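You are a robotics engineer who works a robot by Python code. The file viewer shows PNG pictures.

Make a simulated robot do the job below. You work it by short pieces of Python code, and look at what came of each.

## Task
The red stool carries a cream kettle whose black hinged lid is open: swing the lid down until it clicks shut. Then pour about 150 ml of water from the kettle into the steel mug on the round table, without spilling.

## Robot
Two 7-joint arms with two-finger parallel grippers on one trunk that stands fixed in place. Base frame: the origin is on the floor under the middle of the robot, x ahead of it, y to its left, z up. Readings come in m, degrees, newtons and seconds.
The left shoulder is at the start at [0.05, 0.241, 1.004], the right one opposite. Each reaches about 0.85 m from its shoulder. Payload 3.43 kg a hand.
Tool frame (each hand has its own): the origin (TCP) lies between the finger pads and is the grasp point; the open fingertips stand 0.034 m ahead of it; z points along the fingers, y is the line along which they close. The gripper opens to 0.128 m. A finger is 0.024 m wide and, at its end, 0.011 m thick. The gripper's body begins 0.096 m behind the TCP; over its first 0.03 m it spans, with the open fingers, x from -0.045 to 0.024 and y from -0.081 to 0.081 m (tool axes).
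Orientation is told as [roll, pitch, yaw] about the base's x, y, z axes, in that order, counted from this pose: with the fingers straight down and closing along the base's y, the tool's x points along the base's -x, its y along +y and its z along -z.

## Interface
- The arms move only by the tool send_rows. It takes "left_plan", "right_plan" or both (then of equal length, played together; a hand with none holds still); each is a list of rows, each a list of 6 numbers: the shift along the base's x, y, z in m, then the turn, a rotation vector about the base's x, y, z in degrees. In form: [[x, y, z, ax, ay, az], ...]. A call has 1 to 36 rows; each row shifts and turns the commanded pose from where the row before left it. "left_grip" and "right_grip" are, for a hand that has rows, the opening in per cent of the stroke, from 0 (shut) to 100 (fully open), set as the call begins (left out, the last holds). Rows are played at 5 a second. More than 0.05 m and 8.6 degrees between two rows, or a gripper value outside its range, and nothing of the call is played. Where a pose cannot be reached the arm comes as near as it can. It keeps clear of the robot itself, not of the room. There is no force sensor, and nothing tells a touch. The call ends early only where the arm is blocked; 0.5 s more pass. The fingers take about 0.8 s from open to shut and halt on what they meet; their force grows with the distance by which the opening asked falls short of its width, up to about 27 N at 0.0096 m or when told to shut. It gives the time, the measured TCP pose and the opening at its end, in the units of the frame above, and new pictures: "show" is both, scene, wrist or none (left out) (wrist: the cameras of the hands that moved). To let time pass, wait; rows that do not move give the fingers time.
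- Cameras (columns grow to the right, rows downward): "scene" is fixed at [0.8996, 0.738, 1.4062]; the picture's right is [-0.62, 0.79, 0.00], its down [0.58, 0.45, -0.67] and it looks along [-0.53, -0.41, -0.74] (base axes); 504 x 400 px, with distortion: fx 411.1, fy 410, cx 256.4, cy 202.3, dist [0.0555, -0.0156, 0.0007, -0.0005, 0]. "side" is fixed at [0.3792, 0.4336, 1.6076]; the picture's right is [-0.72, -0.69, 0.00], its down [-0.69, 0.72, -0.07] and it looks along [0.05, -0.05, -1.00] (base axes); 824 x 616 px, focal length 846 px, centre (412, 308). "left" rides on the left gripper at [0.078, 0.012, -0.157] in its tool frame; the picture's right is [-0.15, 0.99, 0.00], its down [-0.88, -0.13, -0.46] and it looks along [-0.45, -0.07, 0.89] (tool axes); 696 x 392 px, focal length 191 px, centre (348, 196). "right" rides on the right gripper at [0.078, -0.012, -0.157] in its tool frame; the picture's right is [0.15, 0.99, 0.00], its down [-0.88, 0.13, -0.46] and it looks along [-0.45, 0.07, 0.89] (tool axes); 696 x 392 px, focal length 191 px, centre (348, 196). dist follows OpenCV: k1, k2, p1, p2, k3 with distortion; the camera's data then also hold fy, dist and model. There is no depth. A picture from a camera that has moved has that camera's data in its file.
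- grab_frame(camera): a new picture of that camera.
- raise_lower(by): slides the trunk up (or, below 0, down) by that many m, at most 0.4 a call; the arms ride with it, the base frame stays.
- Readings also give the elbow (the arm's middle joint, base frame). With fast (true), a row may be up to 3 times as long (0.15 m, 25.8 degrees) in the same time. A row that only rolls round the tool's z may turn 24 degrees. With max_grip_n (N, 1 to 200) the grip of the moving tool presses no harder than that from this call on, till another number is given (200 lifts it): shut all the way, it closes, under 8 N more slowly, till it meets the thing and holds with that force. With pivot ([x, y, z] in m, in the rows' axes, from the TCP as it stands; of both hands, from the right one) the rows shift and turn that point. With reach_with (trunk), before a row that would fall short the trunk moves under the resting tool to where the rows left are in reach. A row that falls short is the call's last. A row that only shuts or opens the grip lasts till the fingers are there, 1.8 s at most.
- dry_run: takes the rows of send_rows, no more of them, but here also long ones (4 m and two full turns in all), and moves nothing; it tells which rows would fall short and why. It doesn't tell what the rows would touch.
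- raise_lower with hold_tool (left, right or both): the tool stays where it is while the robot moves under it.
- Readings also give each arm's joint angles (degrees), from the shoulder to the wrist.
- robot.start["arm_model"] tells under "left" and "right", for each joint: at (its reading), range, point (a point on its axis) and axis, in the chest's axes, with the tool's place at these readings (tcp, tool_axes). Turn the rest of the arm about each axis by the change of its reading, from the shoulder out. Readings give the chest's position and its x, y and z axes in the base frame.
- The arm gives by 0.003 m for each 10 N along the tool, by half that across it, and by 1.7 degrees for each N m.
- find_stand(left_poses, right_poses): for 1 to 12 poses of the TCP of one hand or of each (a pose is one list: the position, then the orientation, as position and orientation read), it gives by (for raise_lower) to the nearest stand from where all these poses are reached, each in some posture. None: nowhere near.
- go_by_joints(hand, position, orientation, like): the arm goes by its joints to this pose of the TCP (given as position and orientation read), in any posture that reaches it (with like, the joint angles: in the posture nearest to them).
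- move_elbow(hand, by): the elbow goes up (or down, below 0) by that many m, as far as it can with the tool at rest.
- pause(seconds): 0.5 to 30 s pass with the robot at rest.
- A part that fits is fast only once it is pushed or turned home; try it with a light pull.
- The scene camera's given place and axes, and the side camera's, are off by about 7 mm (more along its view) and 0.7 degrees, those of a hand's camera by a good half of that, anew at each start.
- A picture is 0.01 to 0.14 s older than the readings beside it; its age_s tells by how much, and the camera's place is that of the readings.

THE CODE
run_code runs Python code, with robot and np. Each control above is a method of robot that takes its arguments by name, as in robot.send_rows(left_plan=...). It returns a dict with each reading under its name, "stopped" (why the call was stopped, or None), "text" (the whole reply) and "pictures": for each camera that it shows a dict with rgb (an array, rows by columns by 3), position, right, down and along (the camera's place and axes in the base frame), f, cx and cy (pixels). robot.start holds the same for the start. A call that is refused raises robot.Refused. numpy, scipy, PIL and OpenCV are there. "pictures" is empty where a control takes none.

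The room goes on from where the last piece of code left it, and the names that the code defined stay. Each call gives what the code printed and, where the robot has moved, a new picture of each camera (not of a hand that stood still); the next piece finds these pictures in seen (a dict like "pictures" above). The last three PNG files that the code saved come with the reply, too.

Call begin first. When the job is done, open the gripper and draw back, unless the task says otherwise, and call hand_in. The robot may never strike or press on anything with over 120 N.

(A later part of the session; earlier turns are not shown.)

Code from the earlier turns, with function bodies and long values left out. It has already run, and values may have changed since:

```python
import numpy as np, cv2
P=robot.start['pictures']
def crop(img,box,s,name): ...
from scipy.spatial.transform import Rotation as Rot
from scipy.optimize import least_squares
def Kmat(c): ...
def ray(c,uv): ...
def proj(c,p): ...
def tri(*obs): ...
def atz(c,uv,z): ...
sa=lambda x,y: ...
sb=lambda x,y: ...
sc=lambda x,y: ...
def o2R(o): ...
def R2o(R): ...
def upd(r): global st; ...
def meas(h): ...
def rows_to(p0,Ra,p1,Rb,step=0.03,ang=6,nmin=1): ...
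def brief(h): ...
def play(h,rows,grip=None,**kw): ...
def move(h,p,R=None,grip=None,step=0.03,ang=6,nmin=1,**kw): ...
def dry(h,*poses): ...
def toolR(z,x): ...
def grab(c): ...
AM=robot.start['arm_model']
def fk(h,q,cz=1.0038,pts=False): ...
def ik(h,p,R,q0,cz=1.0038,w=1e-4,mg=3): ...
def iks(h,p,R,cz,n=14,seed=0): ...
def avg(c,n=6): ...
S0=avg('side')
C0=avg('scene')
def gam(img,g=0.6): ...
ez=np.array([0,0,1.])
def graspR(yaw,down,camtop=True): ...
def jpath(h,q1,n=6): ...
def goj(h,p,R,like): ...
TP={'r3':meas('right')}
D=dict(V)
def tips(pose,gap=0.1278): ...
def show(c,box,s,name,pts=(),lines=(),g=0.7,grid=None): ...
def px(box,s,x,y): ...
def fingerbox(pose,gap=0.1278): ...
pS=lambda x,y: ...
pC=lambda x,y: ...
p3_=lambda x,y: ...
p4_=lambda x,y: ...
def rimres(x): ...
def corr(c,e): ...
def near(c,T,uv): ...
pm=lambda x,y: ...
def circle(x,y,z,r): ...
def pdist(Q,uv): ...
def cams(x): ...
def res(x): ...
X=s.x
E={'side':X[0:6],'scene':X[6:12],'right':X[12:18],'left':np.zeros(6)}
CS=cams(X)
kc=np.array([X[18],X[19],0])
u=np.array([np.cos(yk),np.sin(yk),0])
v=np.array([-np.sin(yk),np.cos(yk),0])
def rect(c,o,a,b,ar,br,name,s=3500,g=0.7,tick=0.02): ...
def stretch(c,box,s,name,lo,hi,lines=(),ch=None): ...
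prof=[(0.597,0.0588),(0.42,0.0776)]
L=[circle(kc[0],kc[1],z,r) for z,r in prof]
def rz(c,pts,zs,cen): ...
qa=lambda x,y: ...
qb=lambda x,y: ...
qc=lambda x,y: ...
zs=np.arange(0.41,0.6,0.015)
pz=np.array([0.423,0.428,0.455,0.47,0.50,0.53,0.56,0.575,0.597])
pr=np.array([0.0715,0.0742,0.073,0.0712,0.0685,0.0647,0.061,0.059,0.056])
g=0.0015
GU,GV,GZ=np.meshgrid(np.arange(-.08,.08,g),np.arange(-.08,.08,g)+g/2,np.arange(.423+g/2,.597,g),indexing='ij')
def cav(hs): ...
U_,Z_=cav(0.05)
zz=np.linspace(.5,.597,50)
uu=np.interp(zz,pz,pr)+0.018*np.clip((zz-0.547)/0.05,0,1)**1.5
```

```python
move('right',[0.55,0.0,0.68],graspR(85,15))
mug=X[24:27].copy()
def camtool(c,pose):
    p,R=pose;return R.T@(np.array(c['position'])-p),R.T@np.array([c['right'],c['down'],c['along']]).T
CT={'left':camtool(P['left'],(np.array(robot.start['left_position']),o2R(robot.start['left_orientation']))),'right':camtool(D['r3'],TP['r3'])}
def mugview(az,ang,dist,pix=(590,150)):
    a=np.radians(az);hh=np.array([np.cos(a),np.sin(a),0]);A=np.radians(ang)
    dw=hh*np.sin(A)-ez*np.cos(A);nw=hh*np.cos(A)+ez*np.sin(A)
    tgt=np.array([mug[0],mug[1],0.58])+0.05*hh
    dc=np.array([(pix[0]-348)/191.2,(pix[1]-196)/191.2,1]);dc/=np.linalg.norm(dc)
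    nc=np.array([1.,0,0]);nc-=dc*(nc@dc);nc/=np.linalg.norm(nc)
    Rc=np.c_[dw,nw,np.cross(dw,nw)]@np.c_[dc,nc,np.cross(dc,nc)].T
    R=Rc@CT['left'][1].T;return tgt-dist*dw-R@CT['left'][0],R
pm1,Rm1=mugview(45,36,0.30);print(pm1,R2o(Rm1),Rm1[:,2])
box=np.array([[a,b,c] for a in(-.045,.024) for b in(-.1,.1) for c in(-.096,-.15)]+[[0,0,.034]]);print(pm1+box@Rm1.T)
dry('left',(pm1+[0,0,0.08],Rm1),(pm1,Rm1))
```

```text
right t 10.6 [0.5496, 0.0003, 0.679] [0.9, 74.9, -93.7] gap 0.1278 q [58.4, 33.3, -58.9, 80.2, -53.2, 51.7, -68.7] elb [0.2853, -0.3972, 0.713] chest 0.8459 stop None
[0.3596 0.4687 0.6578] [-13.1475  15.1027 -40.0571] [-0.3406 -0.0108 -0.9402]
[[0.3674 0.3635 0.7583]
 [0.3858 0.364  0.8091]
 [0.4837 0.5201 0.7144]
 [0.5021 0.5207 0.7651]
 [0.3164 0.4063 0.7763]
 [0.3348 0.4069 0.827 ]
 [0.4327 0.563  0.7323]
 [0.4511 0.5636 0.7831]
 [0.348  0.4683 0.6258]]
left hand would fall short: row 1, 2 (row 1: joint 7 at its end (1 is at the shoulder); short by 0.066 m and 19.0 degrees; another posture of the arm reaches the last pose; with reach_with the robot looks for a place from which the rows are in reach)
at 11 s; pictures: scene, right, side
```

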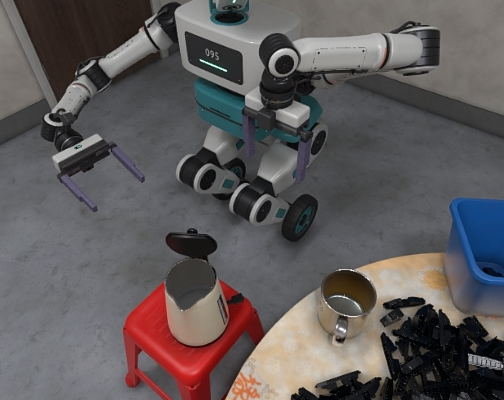

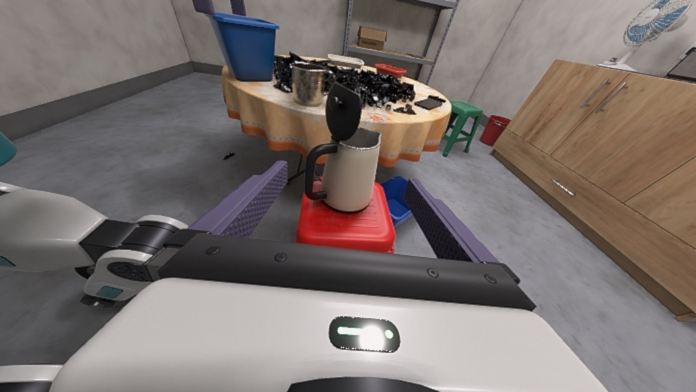

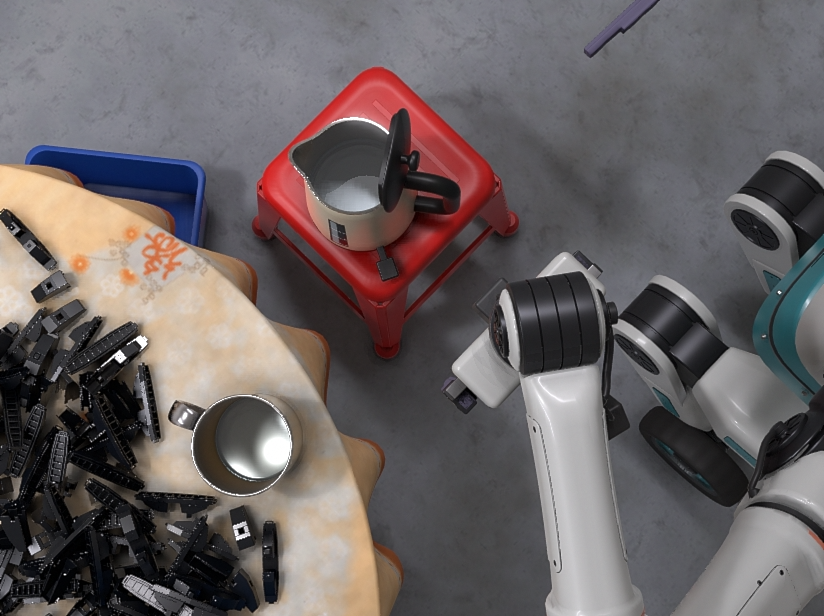

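```python
# kettle frame: origin at axis, z=0 at world z 0 when on base; axes u,v,z
Rk0=np.c_[u,v,ez]
gK=np.array([-0.101,0,0.574]);spK=np.array([0.0765,0,0.597])
def kpose(sp_w,yaw,tilt):
    Rk=Rot.from_euler('ZY',[yaw,tilt],degrees=True).as_matrix();return np.array(sp_w)-Rk@spK,Rk
def tool_from_k(ok,Rk,ct=True,down=0):
    return ok+Rk@gK,Rk@graspR(0,down,ct)
sp0=kc+Rk0@spK
def plan(phi,ct):
    hh=np.array([np.cos(np.radians(phi)),np.sin(np.radians(phi)),0]);spP=mug-0.025*hh+ez*0.03
    W=[(sp0-0.08*u,34,0,0.845),(sp0,34,0,0.845),(sp0+ez*0.06,34,0,0.845),(sp0+ez*0.2,34,0,0.9),((sp0+spP)/2+ez*0.16,(34+phi)/2,15,0.95),(spP+ez*0.09,phi,30,1.0),(spP+ez*0.02,phi,55,1.0),(spP,phi,68,1.0),(spP,phi,80,1.0)]
    return [(*tool_from_k(*kpose(a,b,c),ct),d) for a,b,c,d in W]
for ct in(True,False):
  for phi in(75,):
    Wp=plan(phi,ct)
    q0s=iks('left',Wp[1][0],Wp[1][1],0.845,n=6,seed=1);done=[]
    for q in q0s:
        key=(np.sign(q[5]),np.sign(q[6]))
        if key in done:continue
        done.append(key);print('ct',ct,'phi',phi)
        for p,R,c_ in Wp:
            q,e=ik('left',p,R,q,c_,mg=6);J=fk('left',q,c_,True)[2];print('  ',q.round(0),round(e,4),'el',J[3].round(2),'wr',J[5].round(2))
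```

```text
ct True phi 75
   [  23.   26.  -74.  111.  -62. -109.  -92.] 0.0 el [0.17 0.36 0.58] wr [0.25 0.07 0.57]
   [  30.   32.  -72.  106.  -51. -101.  -86.] 0.0 el [0.19 0.39 0.61] wr [0.32 0.12 0.57]
   [  34.   33.  -69.  115.  -48. -104.  -95.] 0.0 el [0.2  0.4  0.62] wr [0.32 0.12 0.63]
   [  39.   33.  -62.  124.  -44. -108. -108.] 0.0 el [0.23 0.39 0.7 ] wr [0.32 0.12 0.77]
   [  21.    9.  -28.  130.  -61. -109. -140.] 0.0 el [0.18 0.28 0.67] wr [0.32 0.14 0.89]
   [  23.   -1.   -0.  128.  -64. -109. -151.] 0.0 el [0.19 0.24 0.72] wr [0.35 0.24 0.98]
   [  44.  -10.   27.  116.  -61. -109. -166.] 0.0234 el [0.28 0.19 0.79] wr [0.39 0.34 1.03]
   [  59.   -8.   40.   99.  -63. -109. -166.] 0.0516 el [0.32 0.21 0.85] wr [0.44 0.41 1.05]
   [  81.    1.   57.   73.  -75. -109. -166.] 0.0617 el [0.36 0.27 0.96] wr [0.48 0.5  1.1 ]
ct True phi 75
   [-21. -17. -21. 111.  73.  47.  82.] 0.0 el [-0.04  0.15  0.56] wr [0.25 0.07 0.57]
   [ -9. -13. -13. 106.  86.  44.  76.] 0.0 el [0.02 0.17 0.54] wr [0.32 0.12 0.57]
   [ -7. -17. -13. 115.  94.  43.  60.] 0.0 el [0.03 0.15 0.55] wr [0.32 0.12 0.63]
   [  0. -17. -17. 124. 107.  52.  39.] 0.0 el [0.07 0.15 0.61] wr [0.32 0.12 0.77]
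   [ 11. -17. -14. 130. 106.  82.  29.] 0.0 el [0.12 0.15 0.66] wr [0.32 0.14 0.89]
   [ 24. -17.   8. 128. 108.  94.  23.] 0.0 el [0.19 0.15 0.74] wr [0.35 0.24 0.98]
   [ 49. -13.  31. 118. 116. 108.   5.] 0.0 el [0.29 0.18 0.81] wr [0.38 0.35 1.05]
   [ 65. -10.  47. 105. 111. 109.  -2.] 0.0 el [0.34 0.2  0.88] wr [0.4  0.42 1.07]
   [ 81.  -2.  60.  88. 102. 109.  -5.] 0.0 el [0.36 0.25 0.96] wr [0.42 0.5  1.1 ]
ct False phi 75
   [ -5.  10. -43. 111. -84. -79.  79.] 0.0 el [0.04 0.28 0.54] wr [0.25 0.07 0.57]
   [  3.  13. -36. 106. -75. -72.  79.] 0.0 el [0.08 0.3  0.54] wr [0.32 0.12 0.57]
   [  5.  12. -34. 115. -70. -74.  68.] 0.0 el [0.09 0.29 0.54] wr [0.32 0.12 0.63]
   [ 11.   7. -31. 124. -64. -77.  50.] 0.0 el [0.13 0.27 0.6 ] wr [0.32 0.12 0.77]
   [ 12. -12. -16. 130. -72. -87.  31.] 0.0 el [0.13 0.17 0.66] wr [0.32 0.14 0.89]
   [ 24. -17.   8. 128. -72. -94.  23.] 0.0 el [0.19 0.15 0.74] wr [0.35 0.24 0.98]
   [  49.  -13.   31.  118.  -64. -108.    5.] 0.0 el [0.29 0.18 0.81] wr [0.38 0.35 1.05]
   [  65.  -10.   47.  105.  -69. -109.   -2.] 0.0 el [0.34 0.2  0.88] wr [0.4  0.42 1.07]
   [  81.   -2.   60.   88.  -78. -109.   -5.] 0.0 el [0.36 0.25 0.96] wr [0.42 0.5  1.1 ]
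ct False phi 75
   [  7.  20. -57. 111. 106.  94. -98.] 0.0 el [0.1  0.33 0.55] wr [0.25 0.07 0.57]
   [ 13.  23. -50. 106. 115.  86. -95.] 0.0 el [0.13 0.35 0.56] wr [0.32 0.12 0.57]
   [  15.   23.  -47.  115.  118.   88. -106.] 0.0 el [0.14 0.35 0.57] wr [0.32 0.12 0.63]
   [  20.   19.  -41.  124.  122.   90. -123.] 0.0 el [0.16 0.33 0.62] wr [0.32 0.12 0.77]
   [  20.    7.  -26.  130.  118.  107. -141.] 0.0 el [0.17 0.27 0.67] wr [0.32 0.14 0.89]
   [  23.   -1.   -0.  128.  116.  109. -151.] 0.0 el [0.19 0.24 0.72] wr [0.35 0.24 0.98]
   [  44.  -10.   27.  116.  119.  109. -166.] 0.0235 el [0.28 0.19 0.79] wr [0.39 0.34 1.03]
   [  59.   -8.   40.   99.  117.  109. -166.] 0.0517 el [0.32 0.21 0.85] wr [0.44 0.41 1.05]
   [  81.    1.   57.   73.  105.  109. -166.] 0.0617 el [0.36 0.27 0.96] wr [0.48 0.5  1.1 ]
at 11 s; pictures: none, as the robot has not moved
```

```python
def ikm(h,p,R,q0,cz,w=3e-3):
    rg=np.array(AM[h]['range']);mid=rg.mean(1);half=(rg[:,1]-rg[:,0])/2
    def f(q):
        a,b=fk(h,q,cz);return np.r_[a-p,0.3*Rot.from_matrix(b@R.T).as_rotvec(),w*((q-mid)/half)**3]
    s=least_squares(f,np.clip(q0,rg[:,0]+1,rg[:,1]-1),bounds=(rg[:,0],rg[:,1]),x_scale=50,max_nfev=80)
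    return s.x,np.linalg.norm(s.fun[:6]),np.min(np.minimum(s.x-rg[:,0],rg[:,1]-s.x))
for phi in(60,80,100):
  hh=np.array([np.cos(np.radians(phi)),np.sin(np.radians(phi)),0]);spP=mug-0.025*hh+ez*0.03
  for c_ in(1.05,1.13,1.21):
    print('phi',phi,'cz',c_);q=np.array([20,20,-30,100,110,80,40.])
    for t,dz in((0,0.12),(30,.09),(55,0.02),(76,0)):
        p,R=tool_from_k(*kpose(spP+ez*dz,phi,t));q,e,m=ikm('left',p,R,q,c_);J=fk('left',q,c_,True)[2];print('  ',t,q.round(0),round(e,4),round(m),'el',J[3].round(2),'wr',J[5].round(2))
```

```text
phi 60 cz 1.05
   0 [-25.  10.  -6. 126. 100.  72.  79.] 0.0 18 el [-0.06  0.29  0.76] wr [0.23 0.24 0.8 ]
   30 [  2.  -3.  11. 144. 136.  93.  24.] 0.0044 0 el [0.08 0.23 0.74] wr [0.26 0.28 0.98]
   55 [ 40. -15.  41. 130. 132. 104. -13.] 0.0001 8 el [0.26 0.17 0.83] wr [0.31 0.38 1.05]
   76 [118.  -9. 111. 102.  71.  58. -26.] 0.0 14 el [0.33 0.21 1.19] wr [0.38 0.49 1.1 ]
phi 60 cz 1.13
   0 [-24.  10.  -8. 111.  94.  71.  95.] 0.0 33 el [-0.06  0.29  0.84] wr [0.23 0.24 0.8 ]
   30 [-13.   3.   7. 137. 139.  83.  44.] 0.0001 7 el [-0.    0.26  0.82] wr [0.26 0.28 0.98]
   55 [ 21. -11.  38. 127. 147.  99.   3.] 0.0001 12 el [0.18 0.19 0.85] wr [0.31 0.38 1.05]
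   76 [109.  -7. 116. 102.  83.  52. -31.] 0.0 16 el [0.35 0.22 1.22] wr [0.38 0.49 1.1 ]
phi 60 cz 1.21
   0 [-20.  10. -10.  92.  89.  72. 110.] 0.0 33 el [-0.04  0.29  0.92] wr [0.23 0.24 0.8 ]
   30 [-20.   6.   4. 126. 136.  74.  60.] 0.0 18 el [-0.04  0.28  0.91] wr [0.26 0.28 0.98]
   55 [  7.  -7.  33. 120. 156.  89.  18.] 0.0 8 el [0.1  0.21 0.91] wr [0.31 0.38 1.05]
   76 [ 85. -11. 105.  98. 105.  63. -32.] 0.0 12 el [0.36 0.2  1.18] wr [0.38 0.49 1.1 ]
phi 80 cz 1.05
   0 [  3.  -1.  -9. 101.  89.  89.  76.] 0.0 22 el [0.09 0.23 0.74] wr [0.38 0.19 0.8 ]
   30 [ 20.  -9.   3. 119. 111. 100.  40.] 0.0 14 el [0.17 0.2  0.77] wr [0.39 0.23 0.98]
   55 [ 42. -14.  31. 113. 118. 104.  18.] 0.0 9 el [0.27 0.18 0.84] wr [0.4  0.34 1.05]
   76 [116. -11. 113.  94.  63.  59.   7.] 0.0 12 el [0.33 0.2  1.18] wr [0.43 0.47 1.1 ]
phi 80 cz 1.13
   0 [ 2. -1. -8. 87. 89. 88. 91.] 0.0 22 el [0.08 0.23 0.82] wr [0.38 0.19 0.8 ]
   30 [ 10.  -6.   2. 113. 116.  95.  54.] 0.0 17 el [0.12 0.21 0.83] wr [0.39 0.23 0.98]
   55 [ 29. -11.  28. 111. 129. 100.  30.] 0.0 12 el [0.21 0.19 0.87] wr [0.4  0.34 1.05]
   76 [ 97. -13. 104.  94.  84.  63.   1.] 0.0 10 el [0.35 0.19 1.16] wr [0.43 0.47 1.1 ]
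phi 80 cz 1.21
   0 [  5.  -2.  -8.  67.  88.  88. 107.] 0.0 21 el [0.1  0.23 0.9 ] wr [0.38 0.19 0.8 ]
   30 [  4.  -3.   1. 104. 118.  89.  69.] 0.0 20 el [0.09 0.22 0.9 ] wr [0.39 0.23 0.98]
   55 [ 19.  -8.  26. 105. 137.  93.  42.] 0.0 15 el [0.17 0.21 0.92] wr [0.4  0.34 1.05]
   76 [ 94.  -9. 116.  90.  85.  50.   1.] 0.0 14 el [0.36 0.21 1.22] wr [0.43 0.47 1.1 ]
phi 100 cz 1.05
   0 [ 32.  -9.   4.  61.  80. 101.  87.] 0.0 14 el [0.23 0.19 0.8 ] wr [0.53 0.19 0.8 ]
   30 [ 41. -12.  12.  85.  97. 104.  60.] 0.0 11 el [0.26 0.18 0.83] wr [0.52 0.23 0.98]
   55 [ 55. -14.  36.  89. 105. 102.  45.] 0.0 9 el [0.31 0.18 0.89] wr [0.5  0.34 1.05]
   76 [108. -10. 107.  81.  61.  68.  35.] 0.0 13 el [0.35 0.21 1.14] wr [0.48 0.47 1.1 ]
phi 100 cz 1.13
   0 [ 36.  -9.  10.  40.  79. 100. 105.] 0.0 14 el [0.24 0.19 0.89] wr [0.53 0.19 0.8 ]
   30 [ 34. -11.  11.  79. 102. 101.  72.] 0.0 12 el [0.24 0.19 0.89] wr [0.52 0.23 0.98]
   55 [ 44. -12.  34.  87. 114.  98.  54.] 0.0 11 el [0.28 0.19 0.92] wr [0.5  0.34 1.05]
   76 [ 99.  -9. 108.  81.  71.  63.  34.] 0.0 14 el [0.36 0.21 1.17] wr [0.48 0.47 1.1 ]
phi 100 cz 1.21
   0 [ 46.  -6.  15.   8.  81. 100. 128.] 0.019 6 el [0.28 0.21 1.01] wr [0.51 0.19 0.81]
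   30 [ 31.  -9.  11.  69. 106.  96.  85.] 0.0 14 el [0.22 0.2  0.96] wr [0.52 0.23 0.98]
   55 [ 37. -10.  32.  80. 121.  93.  63.] 0.0 13 el [0.25 0.2  0.97] wr [0.5  0.34 1.05]
   76 [ 86.  -9. 106.  77.  82.  61.  34.] 0.0 14 el [0.36 0.21 1.18] wr [0.48 0.47 1.1 ]
at 11 s; pictures: none, as the robot has not moved
```

```python
def mugview(az,ang,dist,pix=(590,150)):
    a=np.radians(az);hh=np.array([np.cos(a),np.sin(a),0]);A=np.radians(ang)
    dw=hh*np.sin(A)-ez*np.cos(A);nw=hh*np.cos(A)+ez*np.sin(A)
    tgt=np.array([mug[0],mug[1],0.58])+0.05*hh
    dc=np.array([(pix[0]-348)/191.2,(pix[1]-196)/191.2,1]);dc/=np.linalg.norm(dc)
    nc=np.array([np.sign(pix[0]-348),0,0.]);nc-=dc*(nc@dc);nc/=np.linalg.norm(nc)
    Rc=np.c_[dw,nw,np.cross(dw,nw)]@np.c_[dc,nc,np.cross(dc,nc)].T
    R=Rc@CT['left'][1].T;return tgt-dist*dw-R@CT['left'][0],R
pm1,Rm1=mugview(60,36,0.31,(150,130));print(pm1,R2o(Rm1),Rm1[:,2],Rm1[:,0])
print(pm1+box@Rm1.T)
pa=np.array([0.36,0.44,0.80])
dry('left',(pa,o2R([0,0,75])),(pm1+[0,0,0.08],Rm1),(pm1,Rm1))
```

```text
[0.3267 0.5124 0.6659] [  9.6249   6.5397 159.6058] [ 0.047  -0.1958 -0.9796] [ 0.9312 -0.3462  0.1139]
[[0.3165 0.6385 0.7382]
 [0.3139 0.6491 0.7911]
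 [0.2442 0.4551 0.7714]
 [0.2416 0.4656 0.8243]
 [0.3807 0.6147 0.7461]
 [0.3782 0.6252 0.799 ]
 [0.3084 0.4312 0.7793]
 [0.3059 0.4418 0.8322]
 [0.3283 0.5058 0.6326]]
every row is in reach
at 11 s; pictures: scene, side
```

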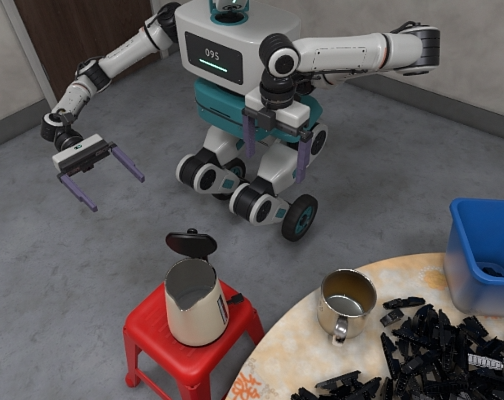

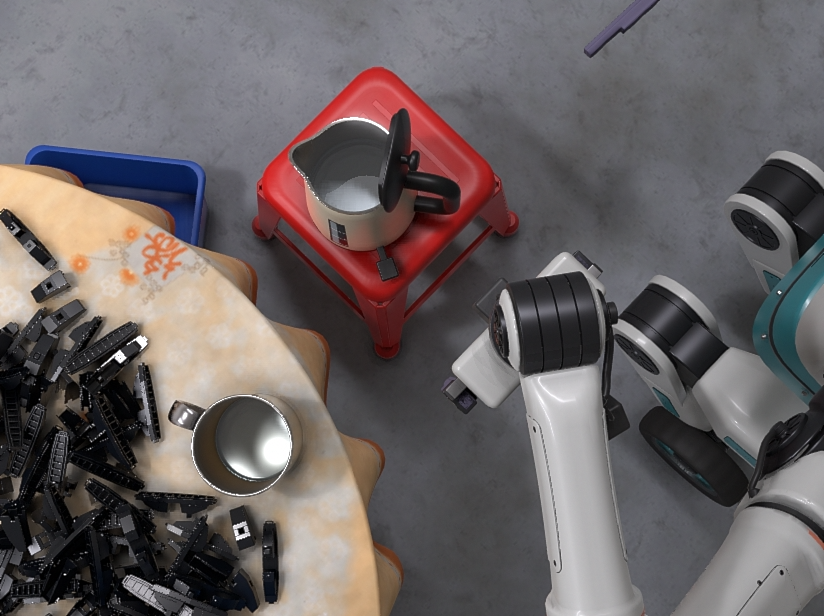

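```python
move('left',pa,o2R([0,0,75]),grip=0,ang=8)
move('left',pm1+[0,0,0.08],Rm1,ang=8)
move('left',pm1,Rm1,step=0.02)
upd(robot.pause(seconds=0.5))
D['m0']=avg('left',6);TP['m0']=meas('left');D['cm0']=avg('scene',8);D['sm0']=avg('side',4)
show(D['m0'],(60,20,300,240),4,'a.png',lines=[circle(*X[24:28])])
```

```text
left t 13.0 [0.3593, 0.4389, 0.8007] [-0.1, 0.4, 75.0] gap 0.0 q [0.1, 118.9, 12.6, 102.0, -58.6, 95.0, -88.3] elb [0.0688, 0.5107, 1.0024] chest 0.8459 stop None
left t 15.5 [0.328, 0.5134, 0.7462] [9.8, 6.6, 159.6] gap 0.0 q [21.4, 117.4, -22.8, 96.8, -53.0, 86.3, -25.7] elb [0.0191, 0.5199, 0.98] chest 0.8459 stop None
left t 16.8 [0.327, 0.5115, 0.6644] [9.8, 6.6, 159.4] gap 0.0 q [22.1, 113.2, -33.3, 101.4, -58.5, 75.2, -25.9] elb [0.0225, 0.5278, 0.957] chest 0.8459 stop None
at 17 s; pictures: scene, left, side, a.png
```

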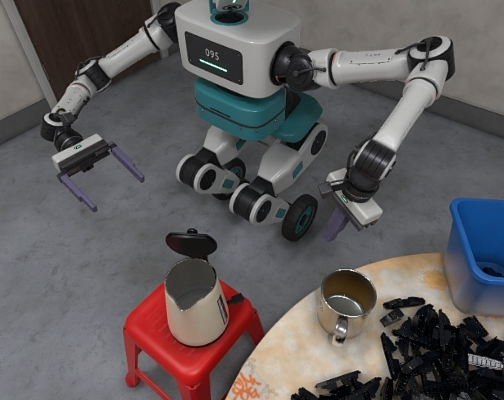

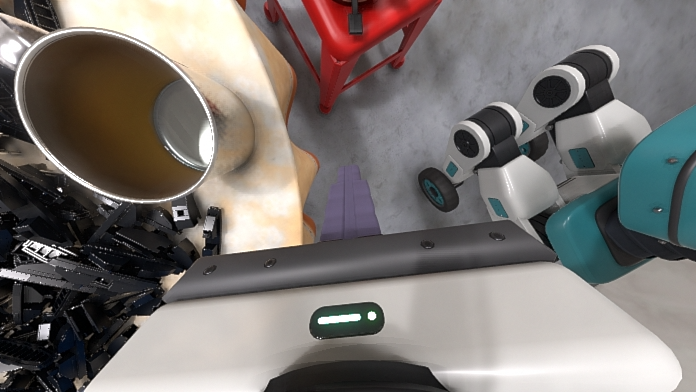

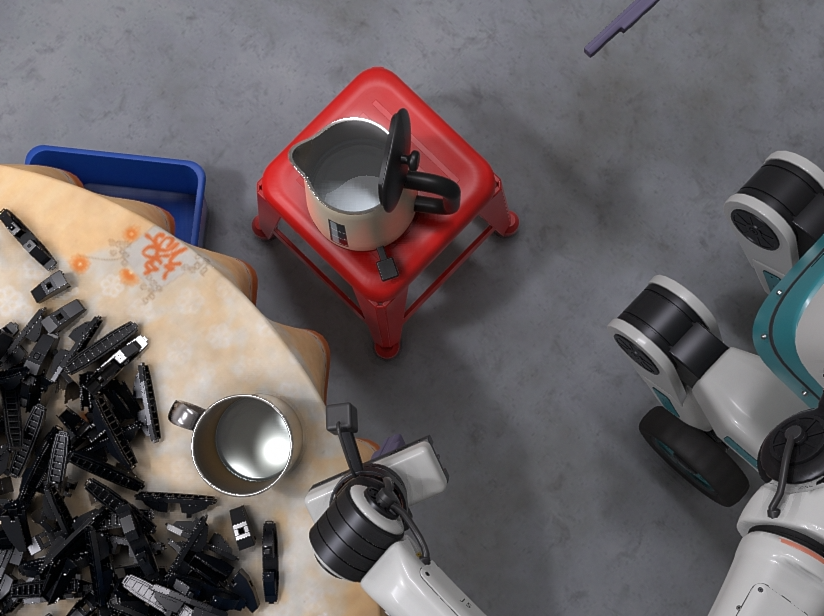

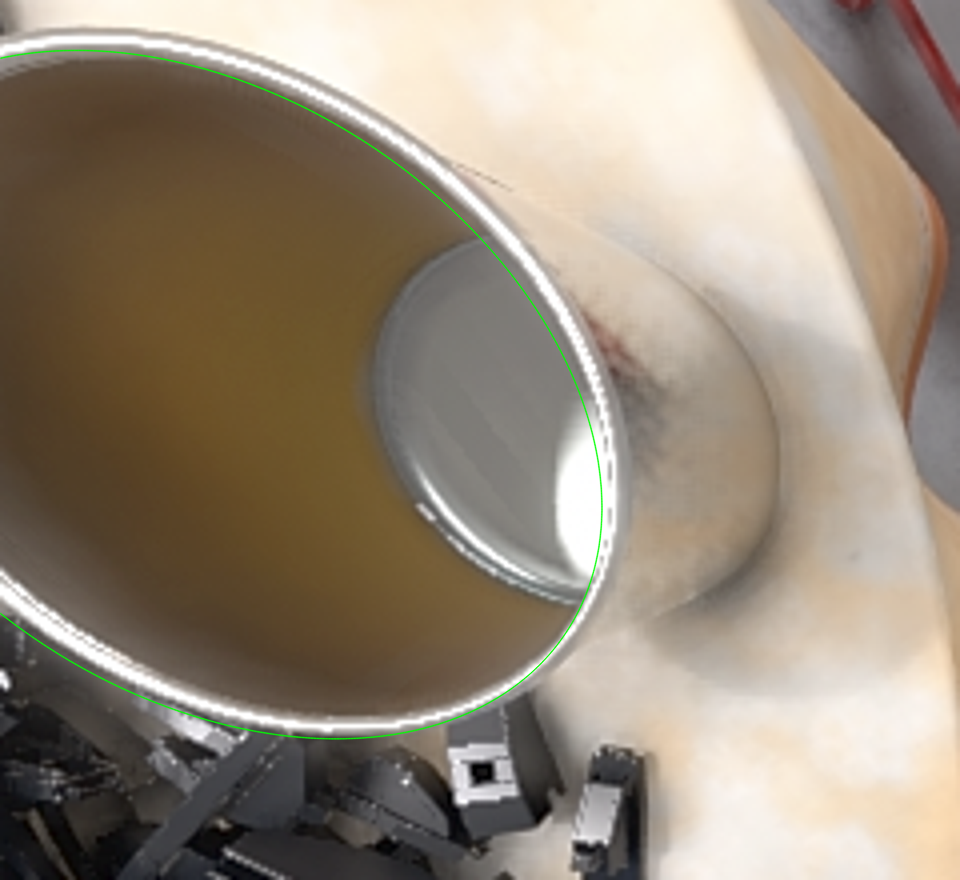

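```python
pm2,Rm2=mugview(60,17,0.29,(200,110));print(pm2,R2o(Rm2));print(pm2+box@Rm2.T)
pm3,Rm3=mugview(50,44,0.36,(200,110));print(pm3,R2o(Rm3));print(pm3+box@Rm3.T)
dry('left',(pm2,Rm2),(pm3,Rm3))
```

```text
[0.3496 0.5817 0.7042] [ 18.5192  -0.0299 158.9169]
[[0.3527 0.7147 0.7635]
 [0.3589 0.7307 0.8147]
 [0.2846 0.5378 0.827 ]
 [0.2908 0.5538 0.8782]
 [0.4171 0.6899 0.7634]
 [0.4233 0.7059 0.8147]
 [0.3489 0.513  0.827 ]
 [0.3551 0.529  0.8782]
 [0.3457 0.5716 0.6719]]
[0.2867 0.5308 0.6804] [ -8.1991   4.0085 147.9716]
[[0.2874 0.631  0.7863]
 [0.2801 0.6265 0.8396]
 [0.1841 0.4621 0.7578]
 [0.1768 0.4576 0.8111]
 [0.3457 0.5945 0.7911]
 [0.3385 0.59   0.8444]
 [0.2424 0.4256 0.7626]
 [0.2352 0.4211 0.816 ]
 [0.2912 0.5337 0.6468]]
every row is in reach
at 17 s; pictures: scene, side
```

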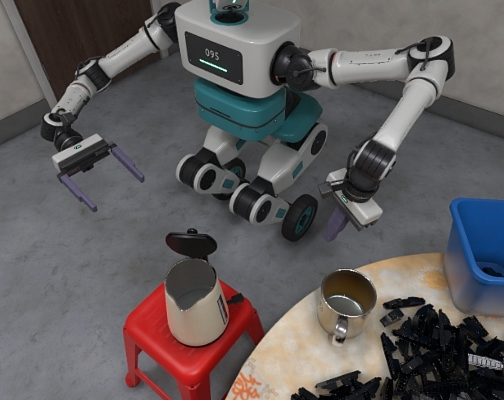

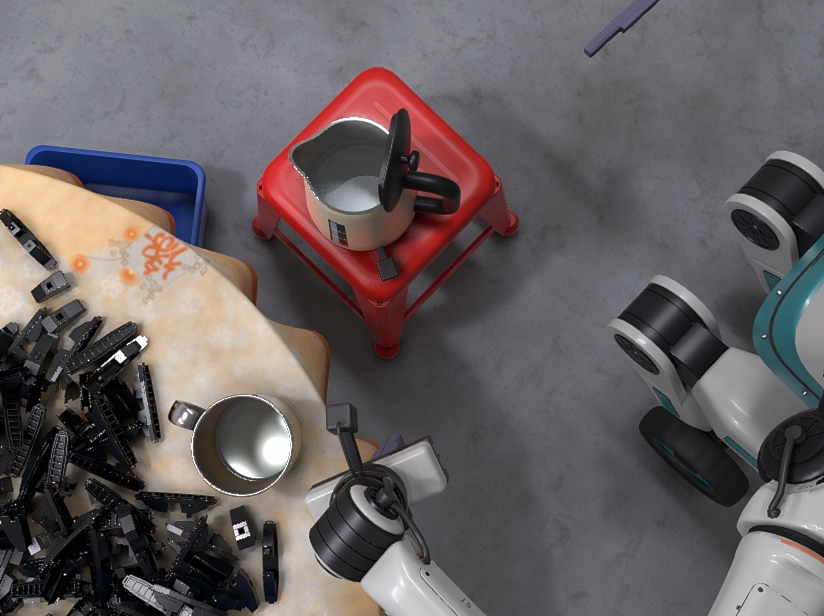

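```python
pm2=pm2+[0.005,-0.01,0.015]
move('left',pm2,Rm2,step=0.02);upd(robot.pause(seconds=0.5));D['m1']=avg('left',5);TP['m1']=meas('left')
move('left',pm3,Rm3,step=0.02);upd(robot.pause(seconds=0.5));D['m2']=avg('left',5);TP['m2']=meas('left')
show(D['m0'],(0,10,280,220),4,'a.png')
show(D['m1'],(100,0,340,210),5,'b.png')
show(D['m2'],(100,20,310,190),5,'c.png')
```

```text
left t 18.6 [0.3542, 0.571, 0.7198] [18.6, 0.1, 159.1] gap 0.0 q [-16.8, 111.8, 5.6, 67.7, -51.7, 98.9, -38.8] elb [0.1047, 0.5256, 0.9508] chest 0.8431 stop None
left t 20.6 [0.2861, 0.5318, 0.6796] [-8.5, 4.0, 148.0] gap 0.0 q [34.9, 125.8, -44.9, 118.7, -71.8, 65.7, -28.1] elb [-0.0363, 0.5019, 0.9946] chest 0.8432 stop None
at 21 s; pictures: scene, left, side, a.png, b.png, c.png
```

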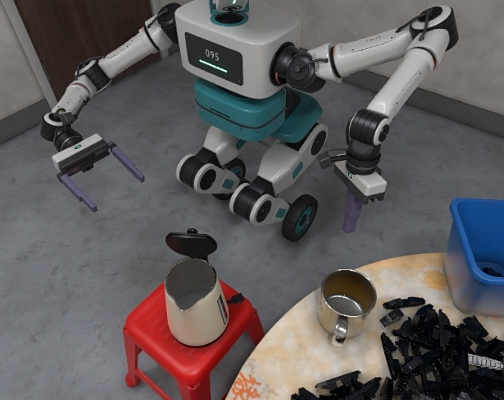

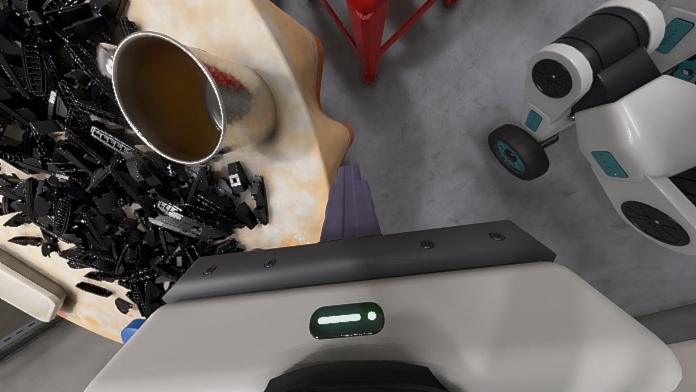

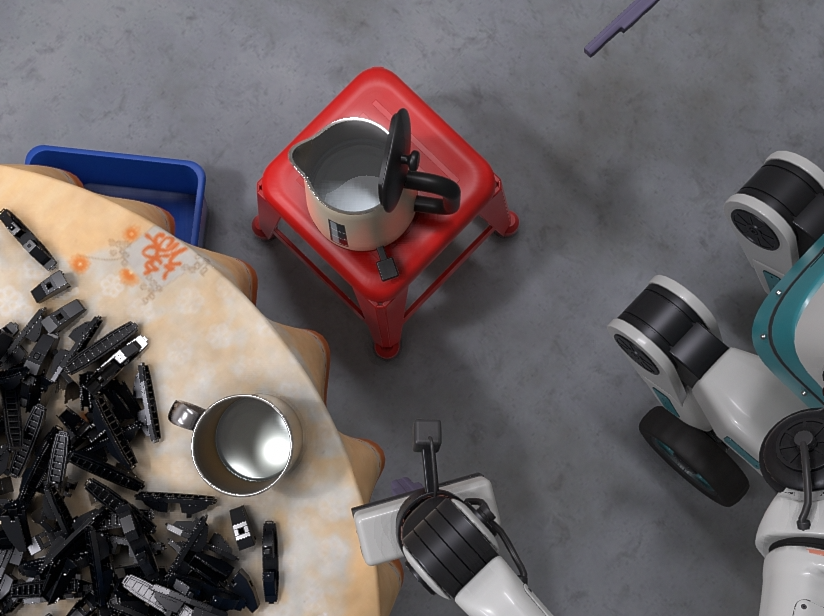

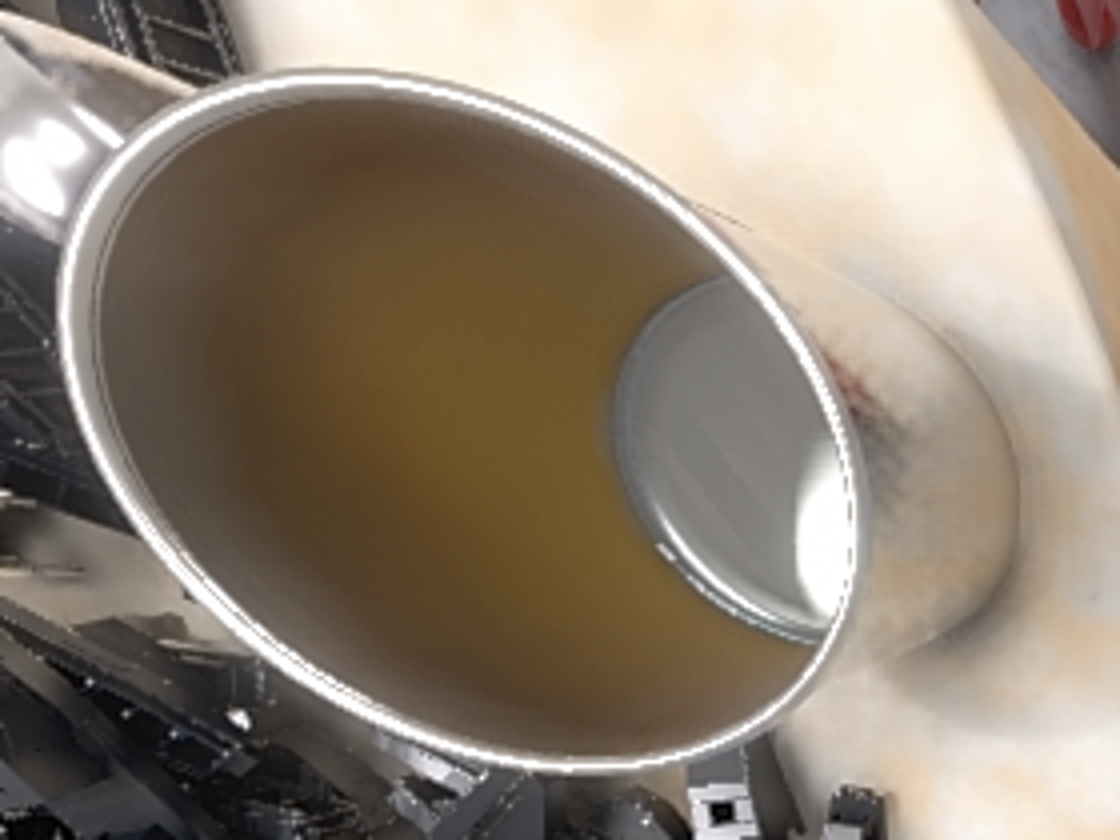

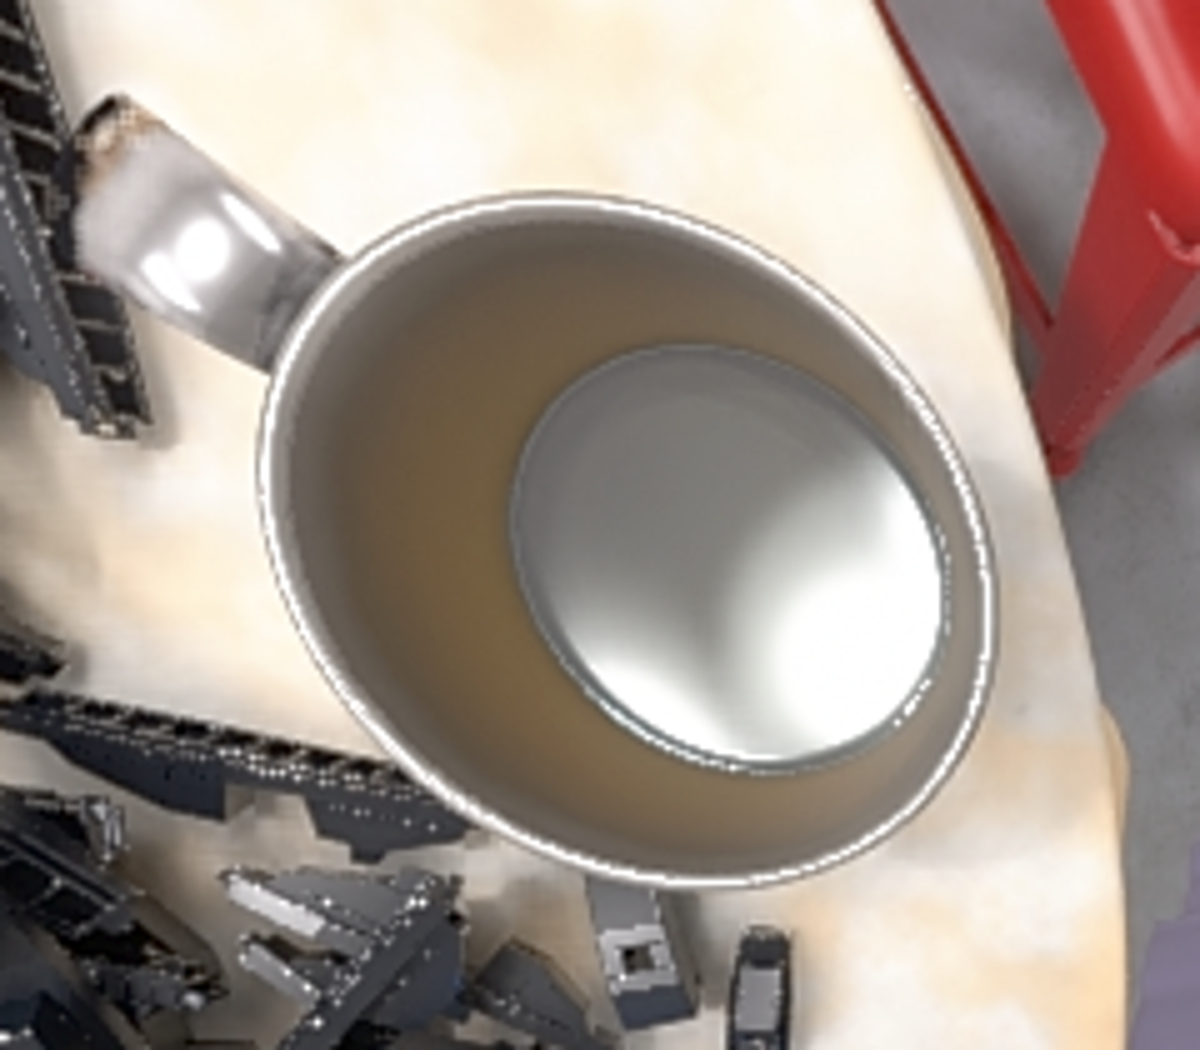

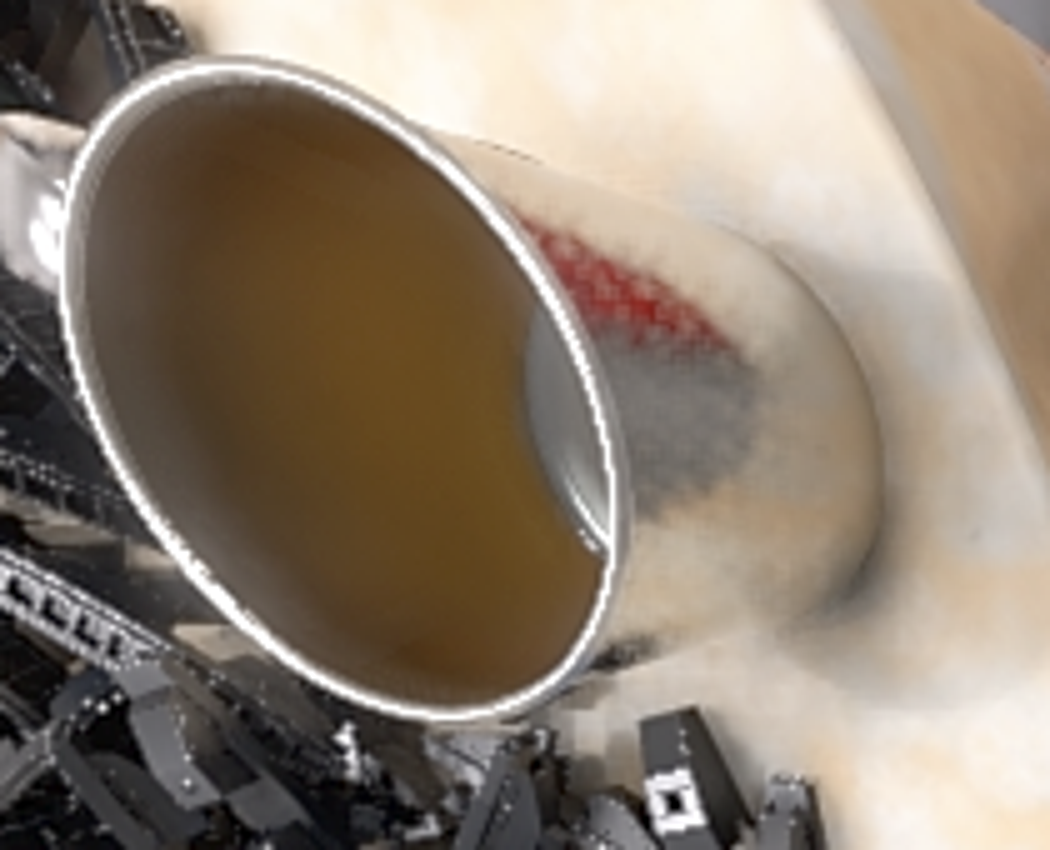

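```python
a0=lambda L:[px((0,10),4,*w) for w in L];a1=lambda L:[px((100,0),5,*w) for w in L];a2=lambda L:[px((100,20),5,*w) for w in L]
MO={'m0':a0([(57,310),(100,172),(200,90),(340,66),(500,96),(660,180),(790,315),(872,520),(800,705),(700,757),(570,776),(400,742),(240,642),(120,505)]),
'm1':a1([(254,470),(300,312),(400,227),(555,190),(720,225),(870,330),(965,460),(1000,600),(950,765),(850,860),(715,890),(550,860),(400,768),(295,625)]),
'm2':a2([(58,265),(90,130),(230,55),(400,112),(520,222),(600,365),(634,515),(600,648),(445,725),(300,680),(150,535),(85,405)])}
MF={'m0':a0([(613,420),(640,335),(700,287),(630,500),(670,566),(740,618),(800,643)]),
'm1':a1([(510,520),(545,410),(620,355),(700,344),(800,372),(890,450),(950,590),(915,705),(850,757),(770,776),(670,752),(570,668),(527,595)]),
'm2':a2([(525,380),(535,450),(565,515),(595,552)])}
MB={'m0':a0([(940,325),(995,400),(1019,495),(1000,575),(945,632)]),'m2':a2([(780,258),(845,345),(880,450),(875,540),(835,600)])}
def res2(x):
    o=list(x[:6]/np.array([.003]*3+[.005]*3));cs={k:corr(D[k],x[:6]) for k in('m0','m1','m2')}
    for M,cc in((MO,x[6:10]),(MF,[x[6],x[7],x[10],x[11]]),(MB,[x[6],x[7],x[12],x[13]])):
        for k,pts in M.items():
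            Q=proj(cs[k],circle(*cc));o+=[pdist(Q,np.array(w))/0.6 for w in pts]
    o+=list((x[6:8]-X[24:26])/0.002)+[(x[8]-X[26])/0.003]
    # shut fingertip
    p,R=TP['m0'];o+=[(proj(cs['m0'],p+R@np.array([0.0115,0,0.034]))[0][0]-351)/1.0]
    return np.array(o)
s=least_squares(res2,np.r_[np.zeros(6),X[24:27],0.055,0.57,0.05,0.567,0.054],loss='soft_l1',x_scale=0.003);XM=s.x;print(XM);print(s.fun.round(1))
E['left']=XM[:6]
Lm=[circle(*XM[6:10]),circle(XM[6],XM[7],XM[10],XM[11]),circle(XM[6],XM[7],XM[12],XM[13])]
show(corr(D['m0'],E['left']),(0,10,280,220),4,'a.png',lines=Lm)
show(corr(D['cm0'],E['scene']),(305,258,390,350),11,'b.png',lines=Lm)
show(corr(D['sm0'],E['side']),(180,385,315,505),8,'c.png',lines=Lm)
```

```text
[-0.0036  0.0019 -0.0001  0.002   0.0094  0.0094  0.4532  0.6171  0.6676  0.0556  0.5673  0.0518  0.5668  0.0537]
[-1.2  0.6 -0.   0.4  1.9  1.9 -0.3 -0.9  0.4 -0.  -0.1  0.1 -1.4  0.1 -0.4 -2.  -0.1  2.3  0.6 -0.2  0.4 -0.2 -1.3 -0.3  0.5 -0.3  0.4 -0.  -2.6
 -0.4 -0.7 -0.2  0.5 -0.4  0.2  0.1  0.1  0.8  1.6  0.8  1.2  0.3  0.5  2.4  2.2  0.9 -0.5 -0.8 -0.6 -0.1  1.1 -0.2 -0.  -0.1  0.4  0.9  0.8  0.5
 -1.1  0.1 -0.3 -0.1  1.   0.4 -1.4 -1.1 -0.1  0.7  0.8  0.2  3.2  1.1 -0.7 -1.6 -1.3  0.3 -1.1 -0.3  1.3  0.7  0.2 -0.7 -0.8 -3.2]
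at 21 s; pictures: a.png, b.png, c.png
```

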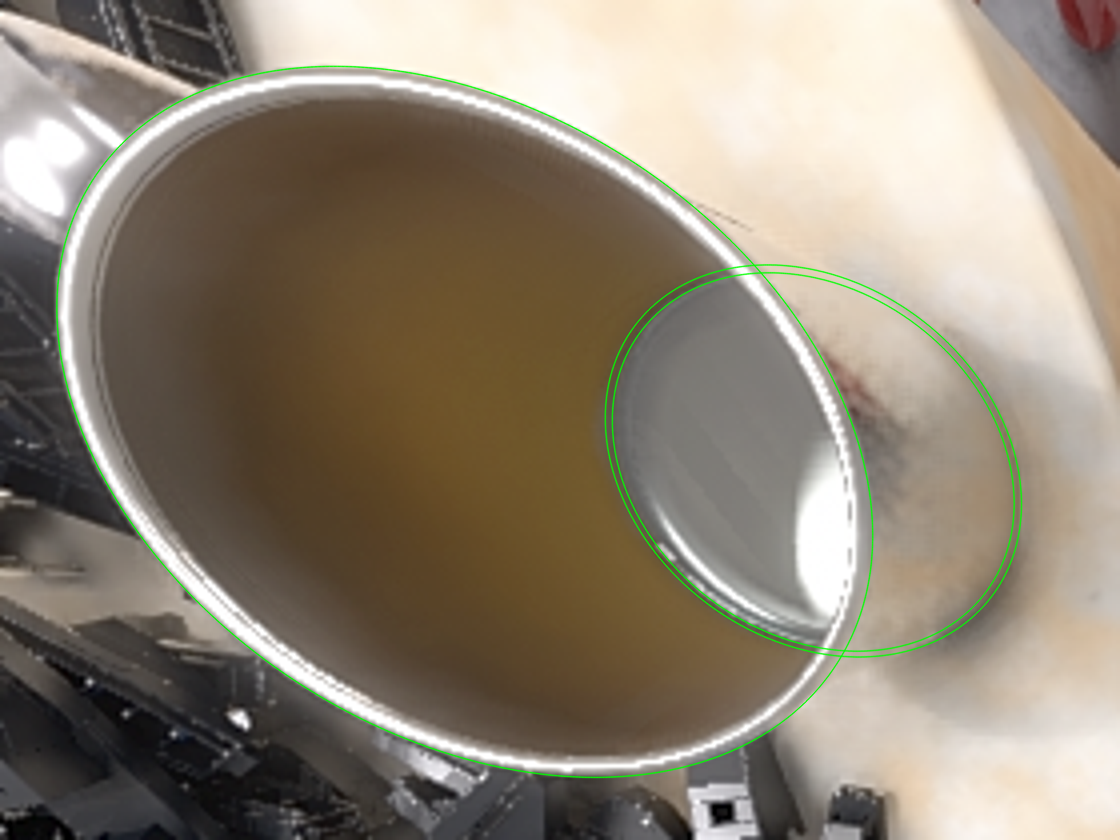

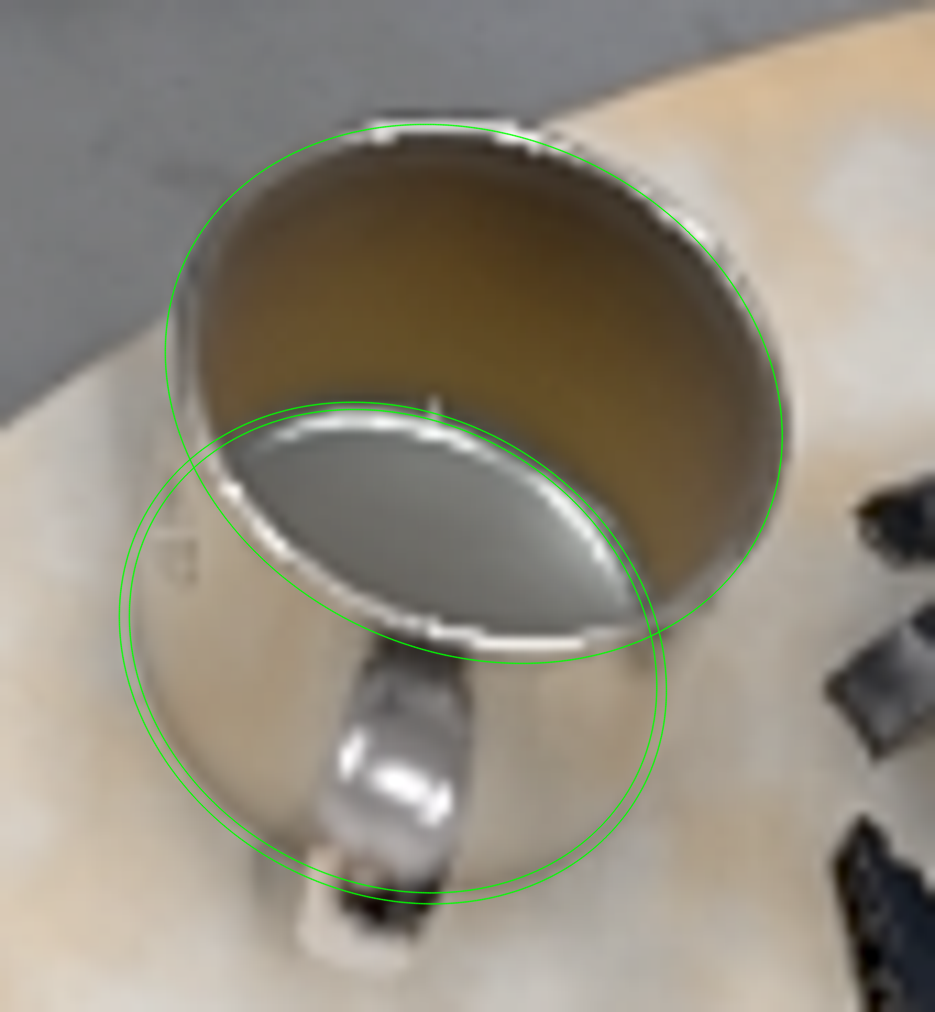

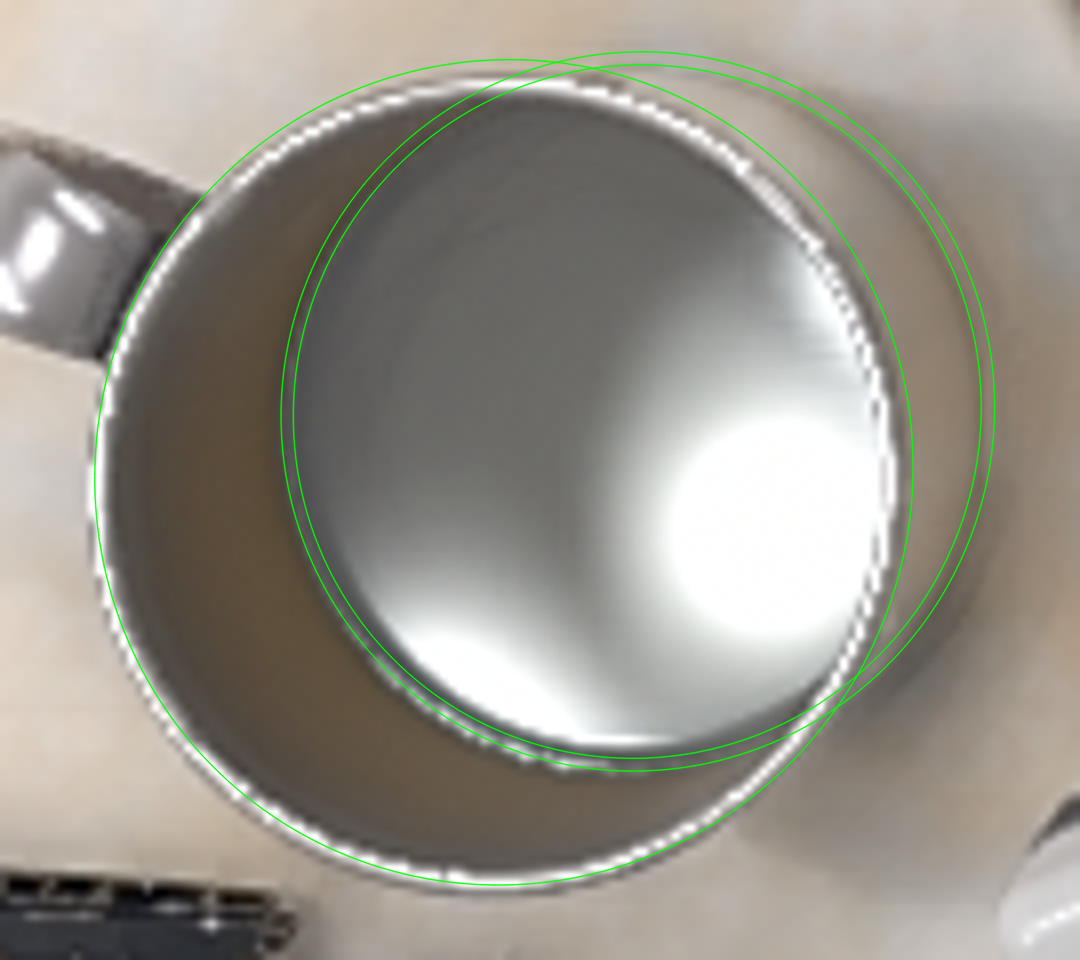

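```python
mug=np.array([0.4532,0.6175,0.668])
H=kc-0.061*u+0.598*ez
def lidpose(al,extra=0.0,rho=0.082):
    a=np.radians(al);de=80-(80-38)*np.clip(al,0,85)/80
    mis=abs(np.radians(de-(90-al)));n=0.008+0.012*np.sin(mis)+extra
    tip=H+rho*(np.cos(a)*u+np.sin(a)*ez)+n*(-np.sin(a)*u+np.cos(a)*ez)
    R=graspR(34,de);return tip-0.034*R[:,2],R
pre=lidpose(80,0.04);print(pre[0])
mid=(np.array([0.40,0.38,0.77]),graspR(20,70))
dry('left',mid,pre,*[lidpose(a) for a in(80,60,40,20,0)])
```

```text
[0.4925 0.2358 0.709 ]
every row is in reach
at 21 s; pictures: scene, side
```

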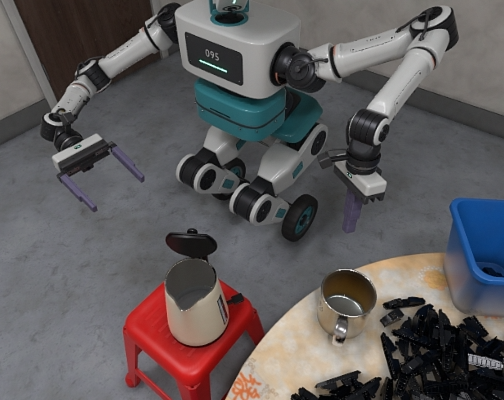

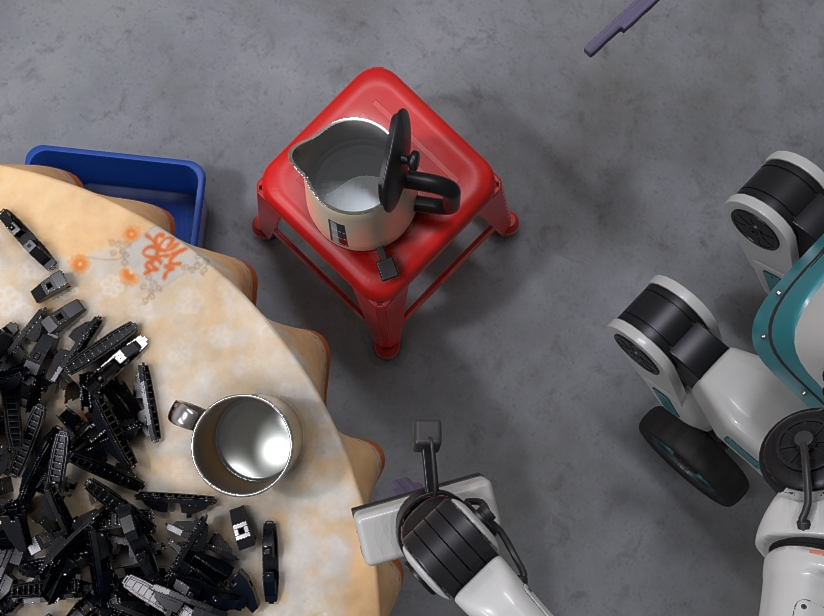

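```python
move('left',*mid,grip=34,ang=7)
move('left',pre[0]-0.03*u+0.02*ez,pre[1],ang=7)
move('left',*pre,step=0.015)
```

```text
left t 23.1 [0.4011, 0.3792, 0.7702] [-0.1, 20.2, -159.8] gap 0.0439 q [4.0, 133.4, 3.8, 121.9, -64.6, 61.6, 52.3] elb [0.0518, 0.4693, 1.0557] chest 0.8424 stop None
left t 24.8 [0.4684, 0.2174, 0.7293] [0.4, 52.3, -145.8] gap 0.0439 q [-59.1, 146.8, 65.6, 130.1, -116.5, 100.3, 126.6] elb [0.2856, 0.3971, 0.9768] chest 0.8434 stop None
left t 25.7 [0.4936, 0.2358, 0.7082] [0.2, 52.4, -146.0] gap 0.0439 q [-58.8, 145.7, 58.5, 127.1, -121.1, 93.7, 125.3] elb [0.2818, 0.402, 0.9739] chest 0.8449 stop None
at 26 s; pictures: scene, left, side
```

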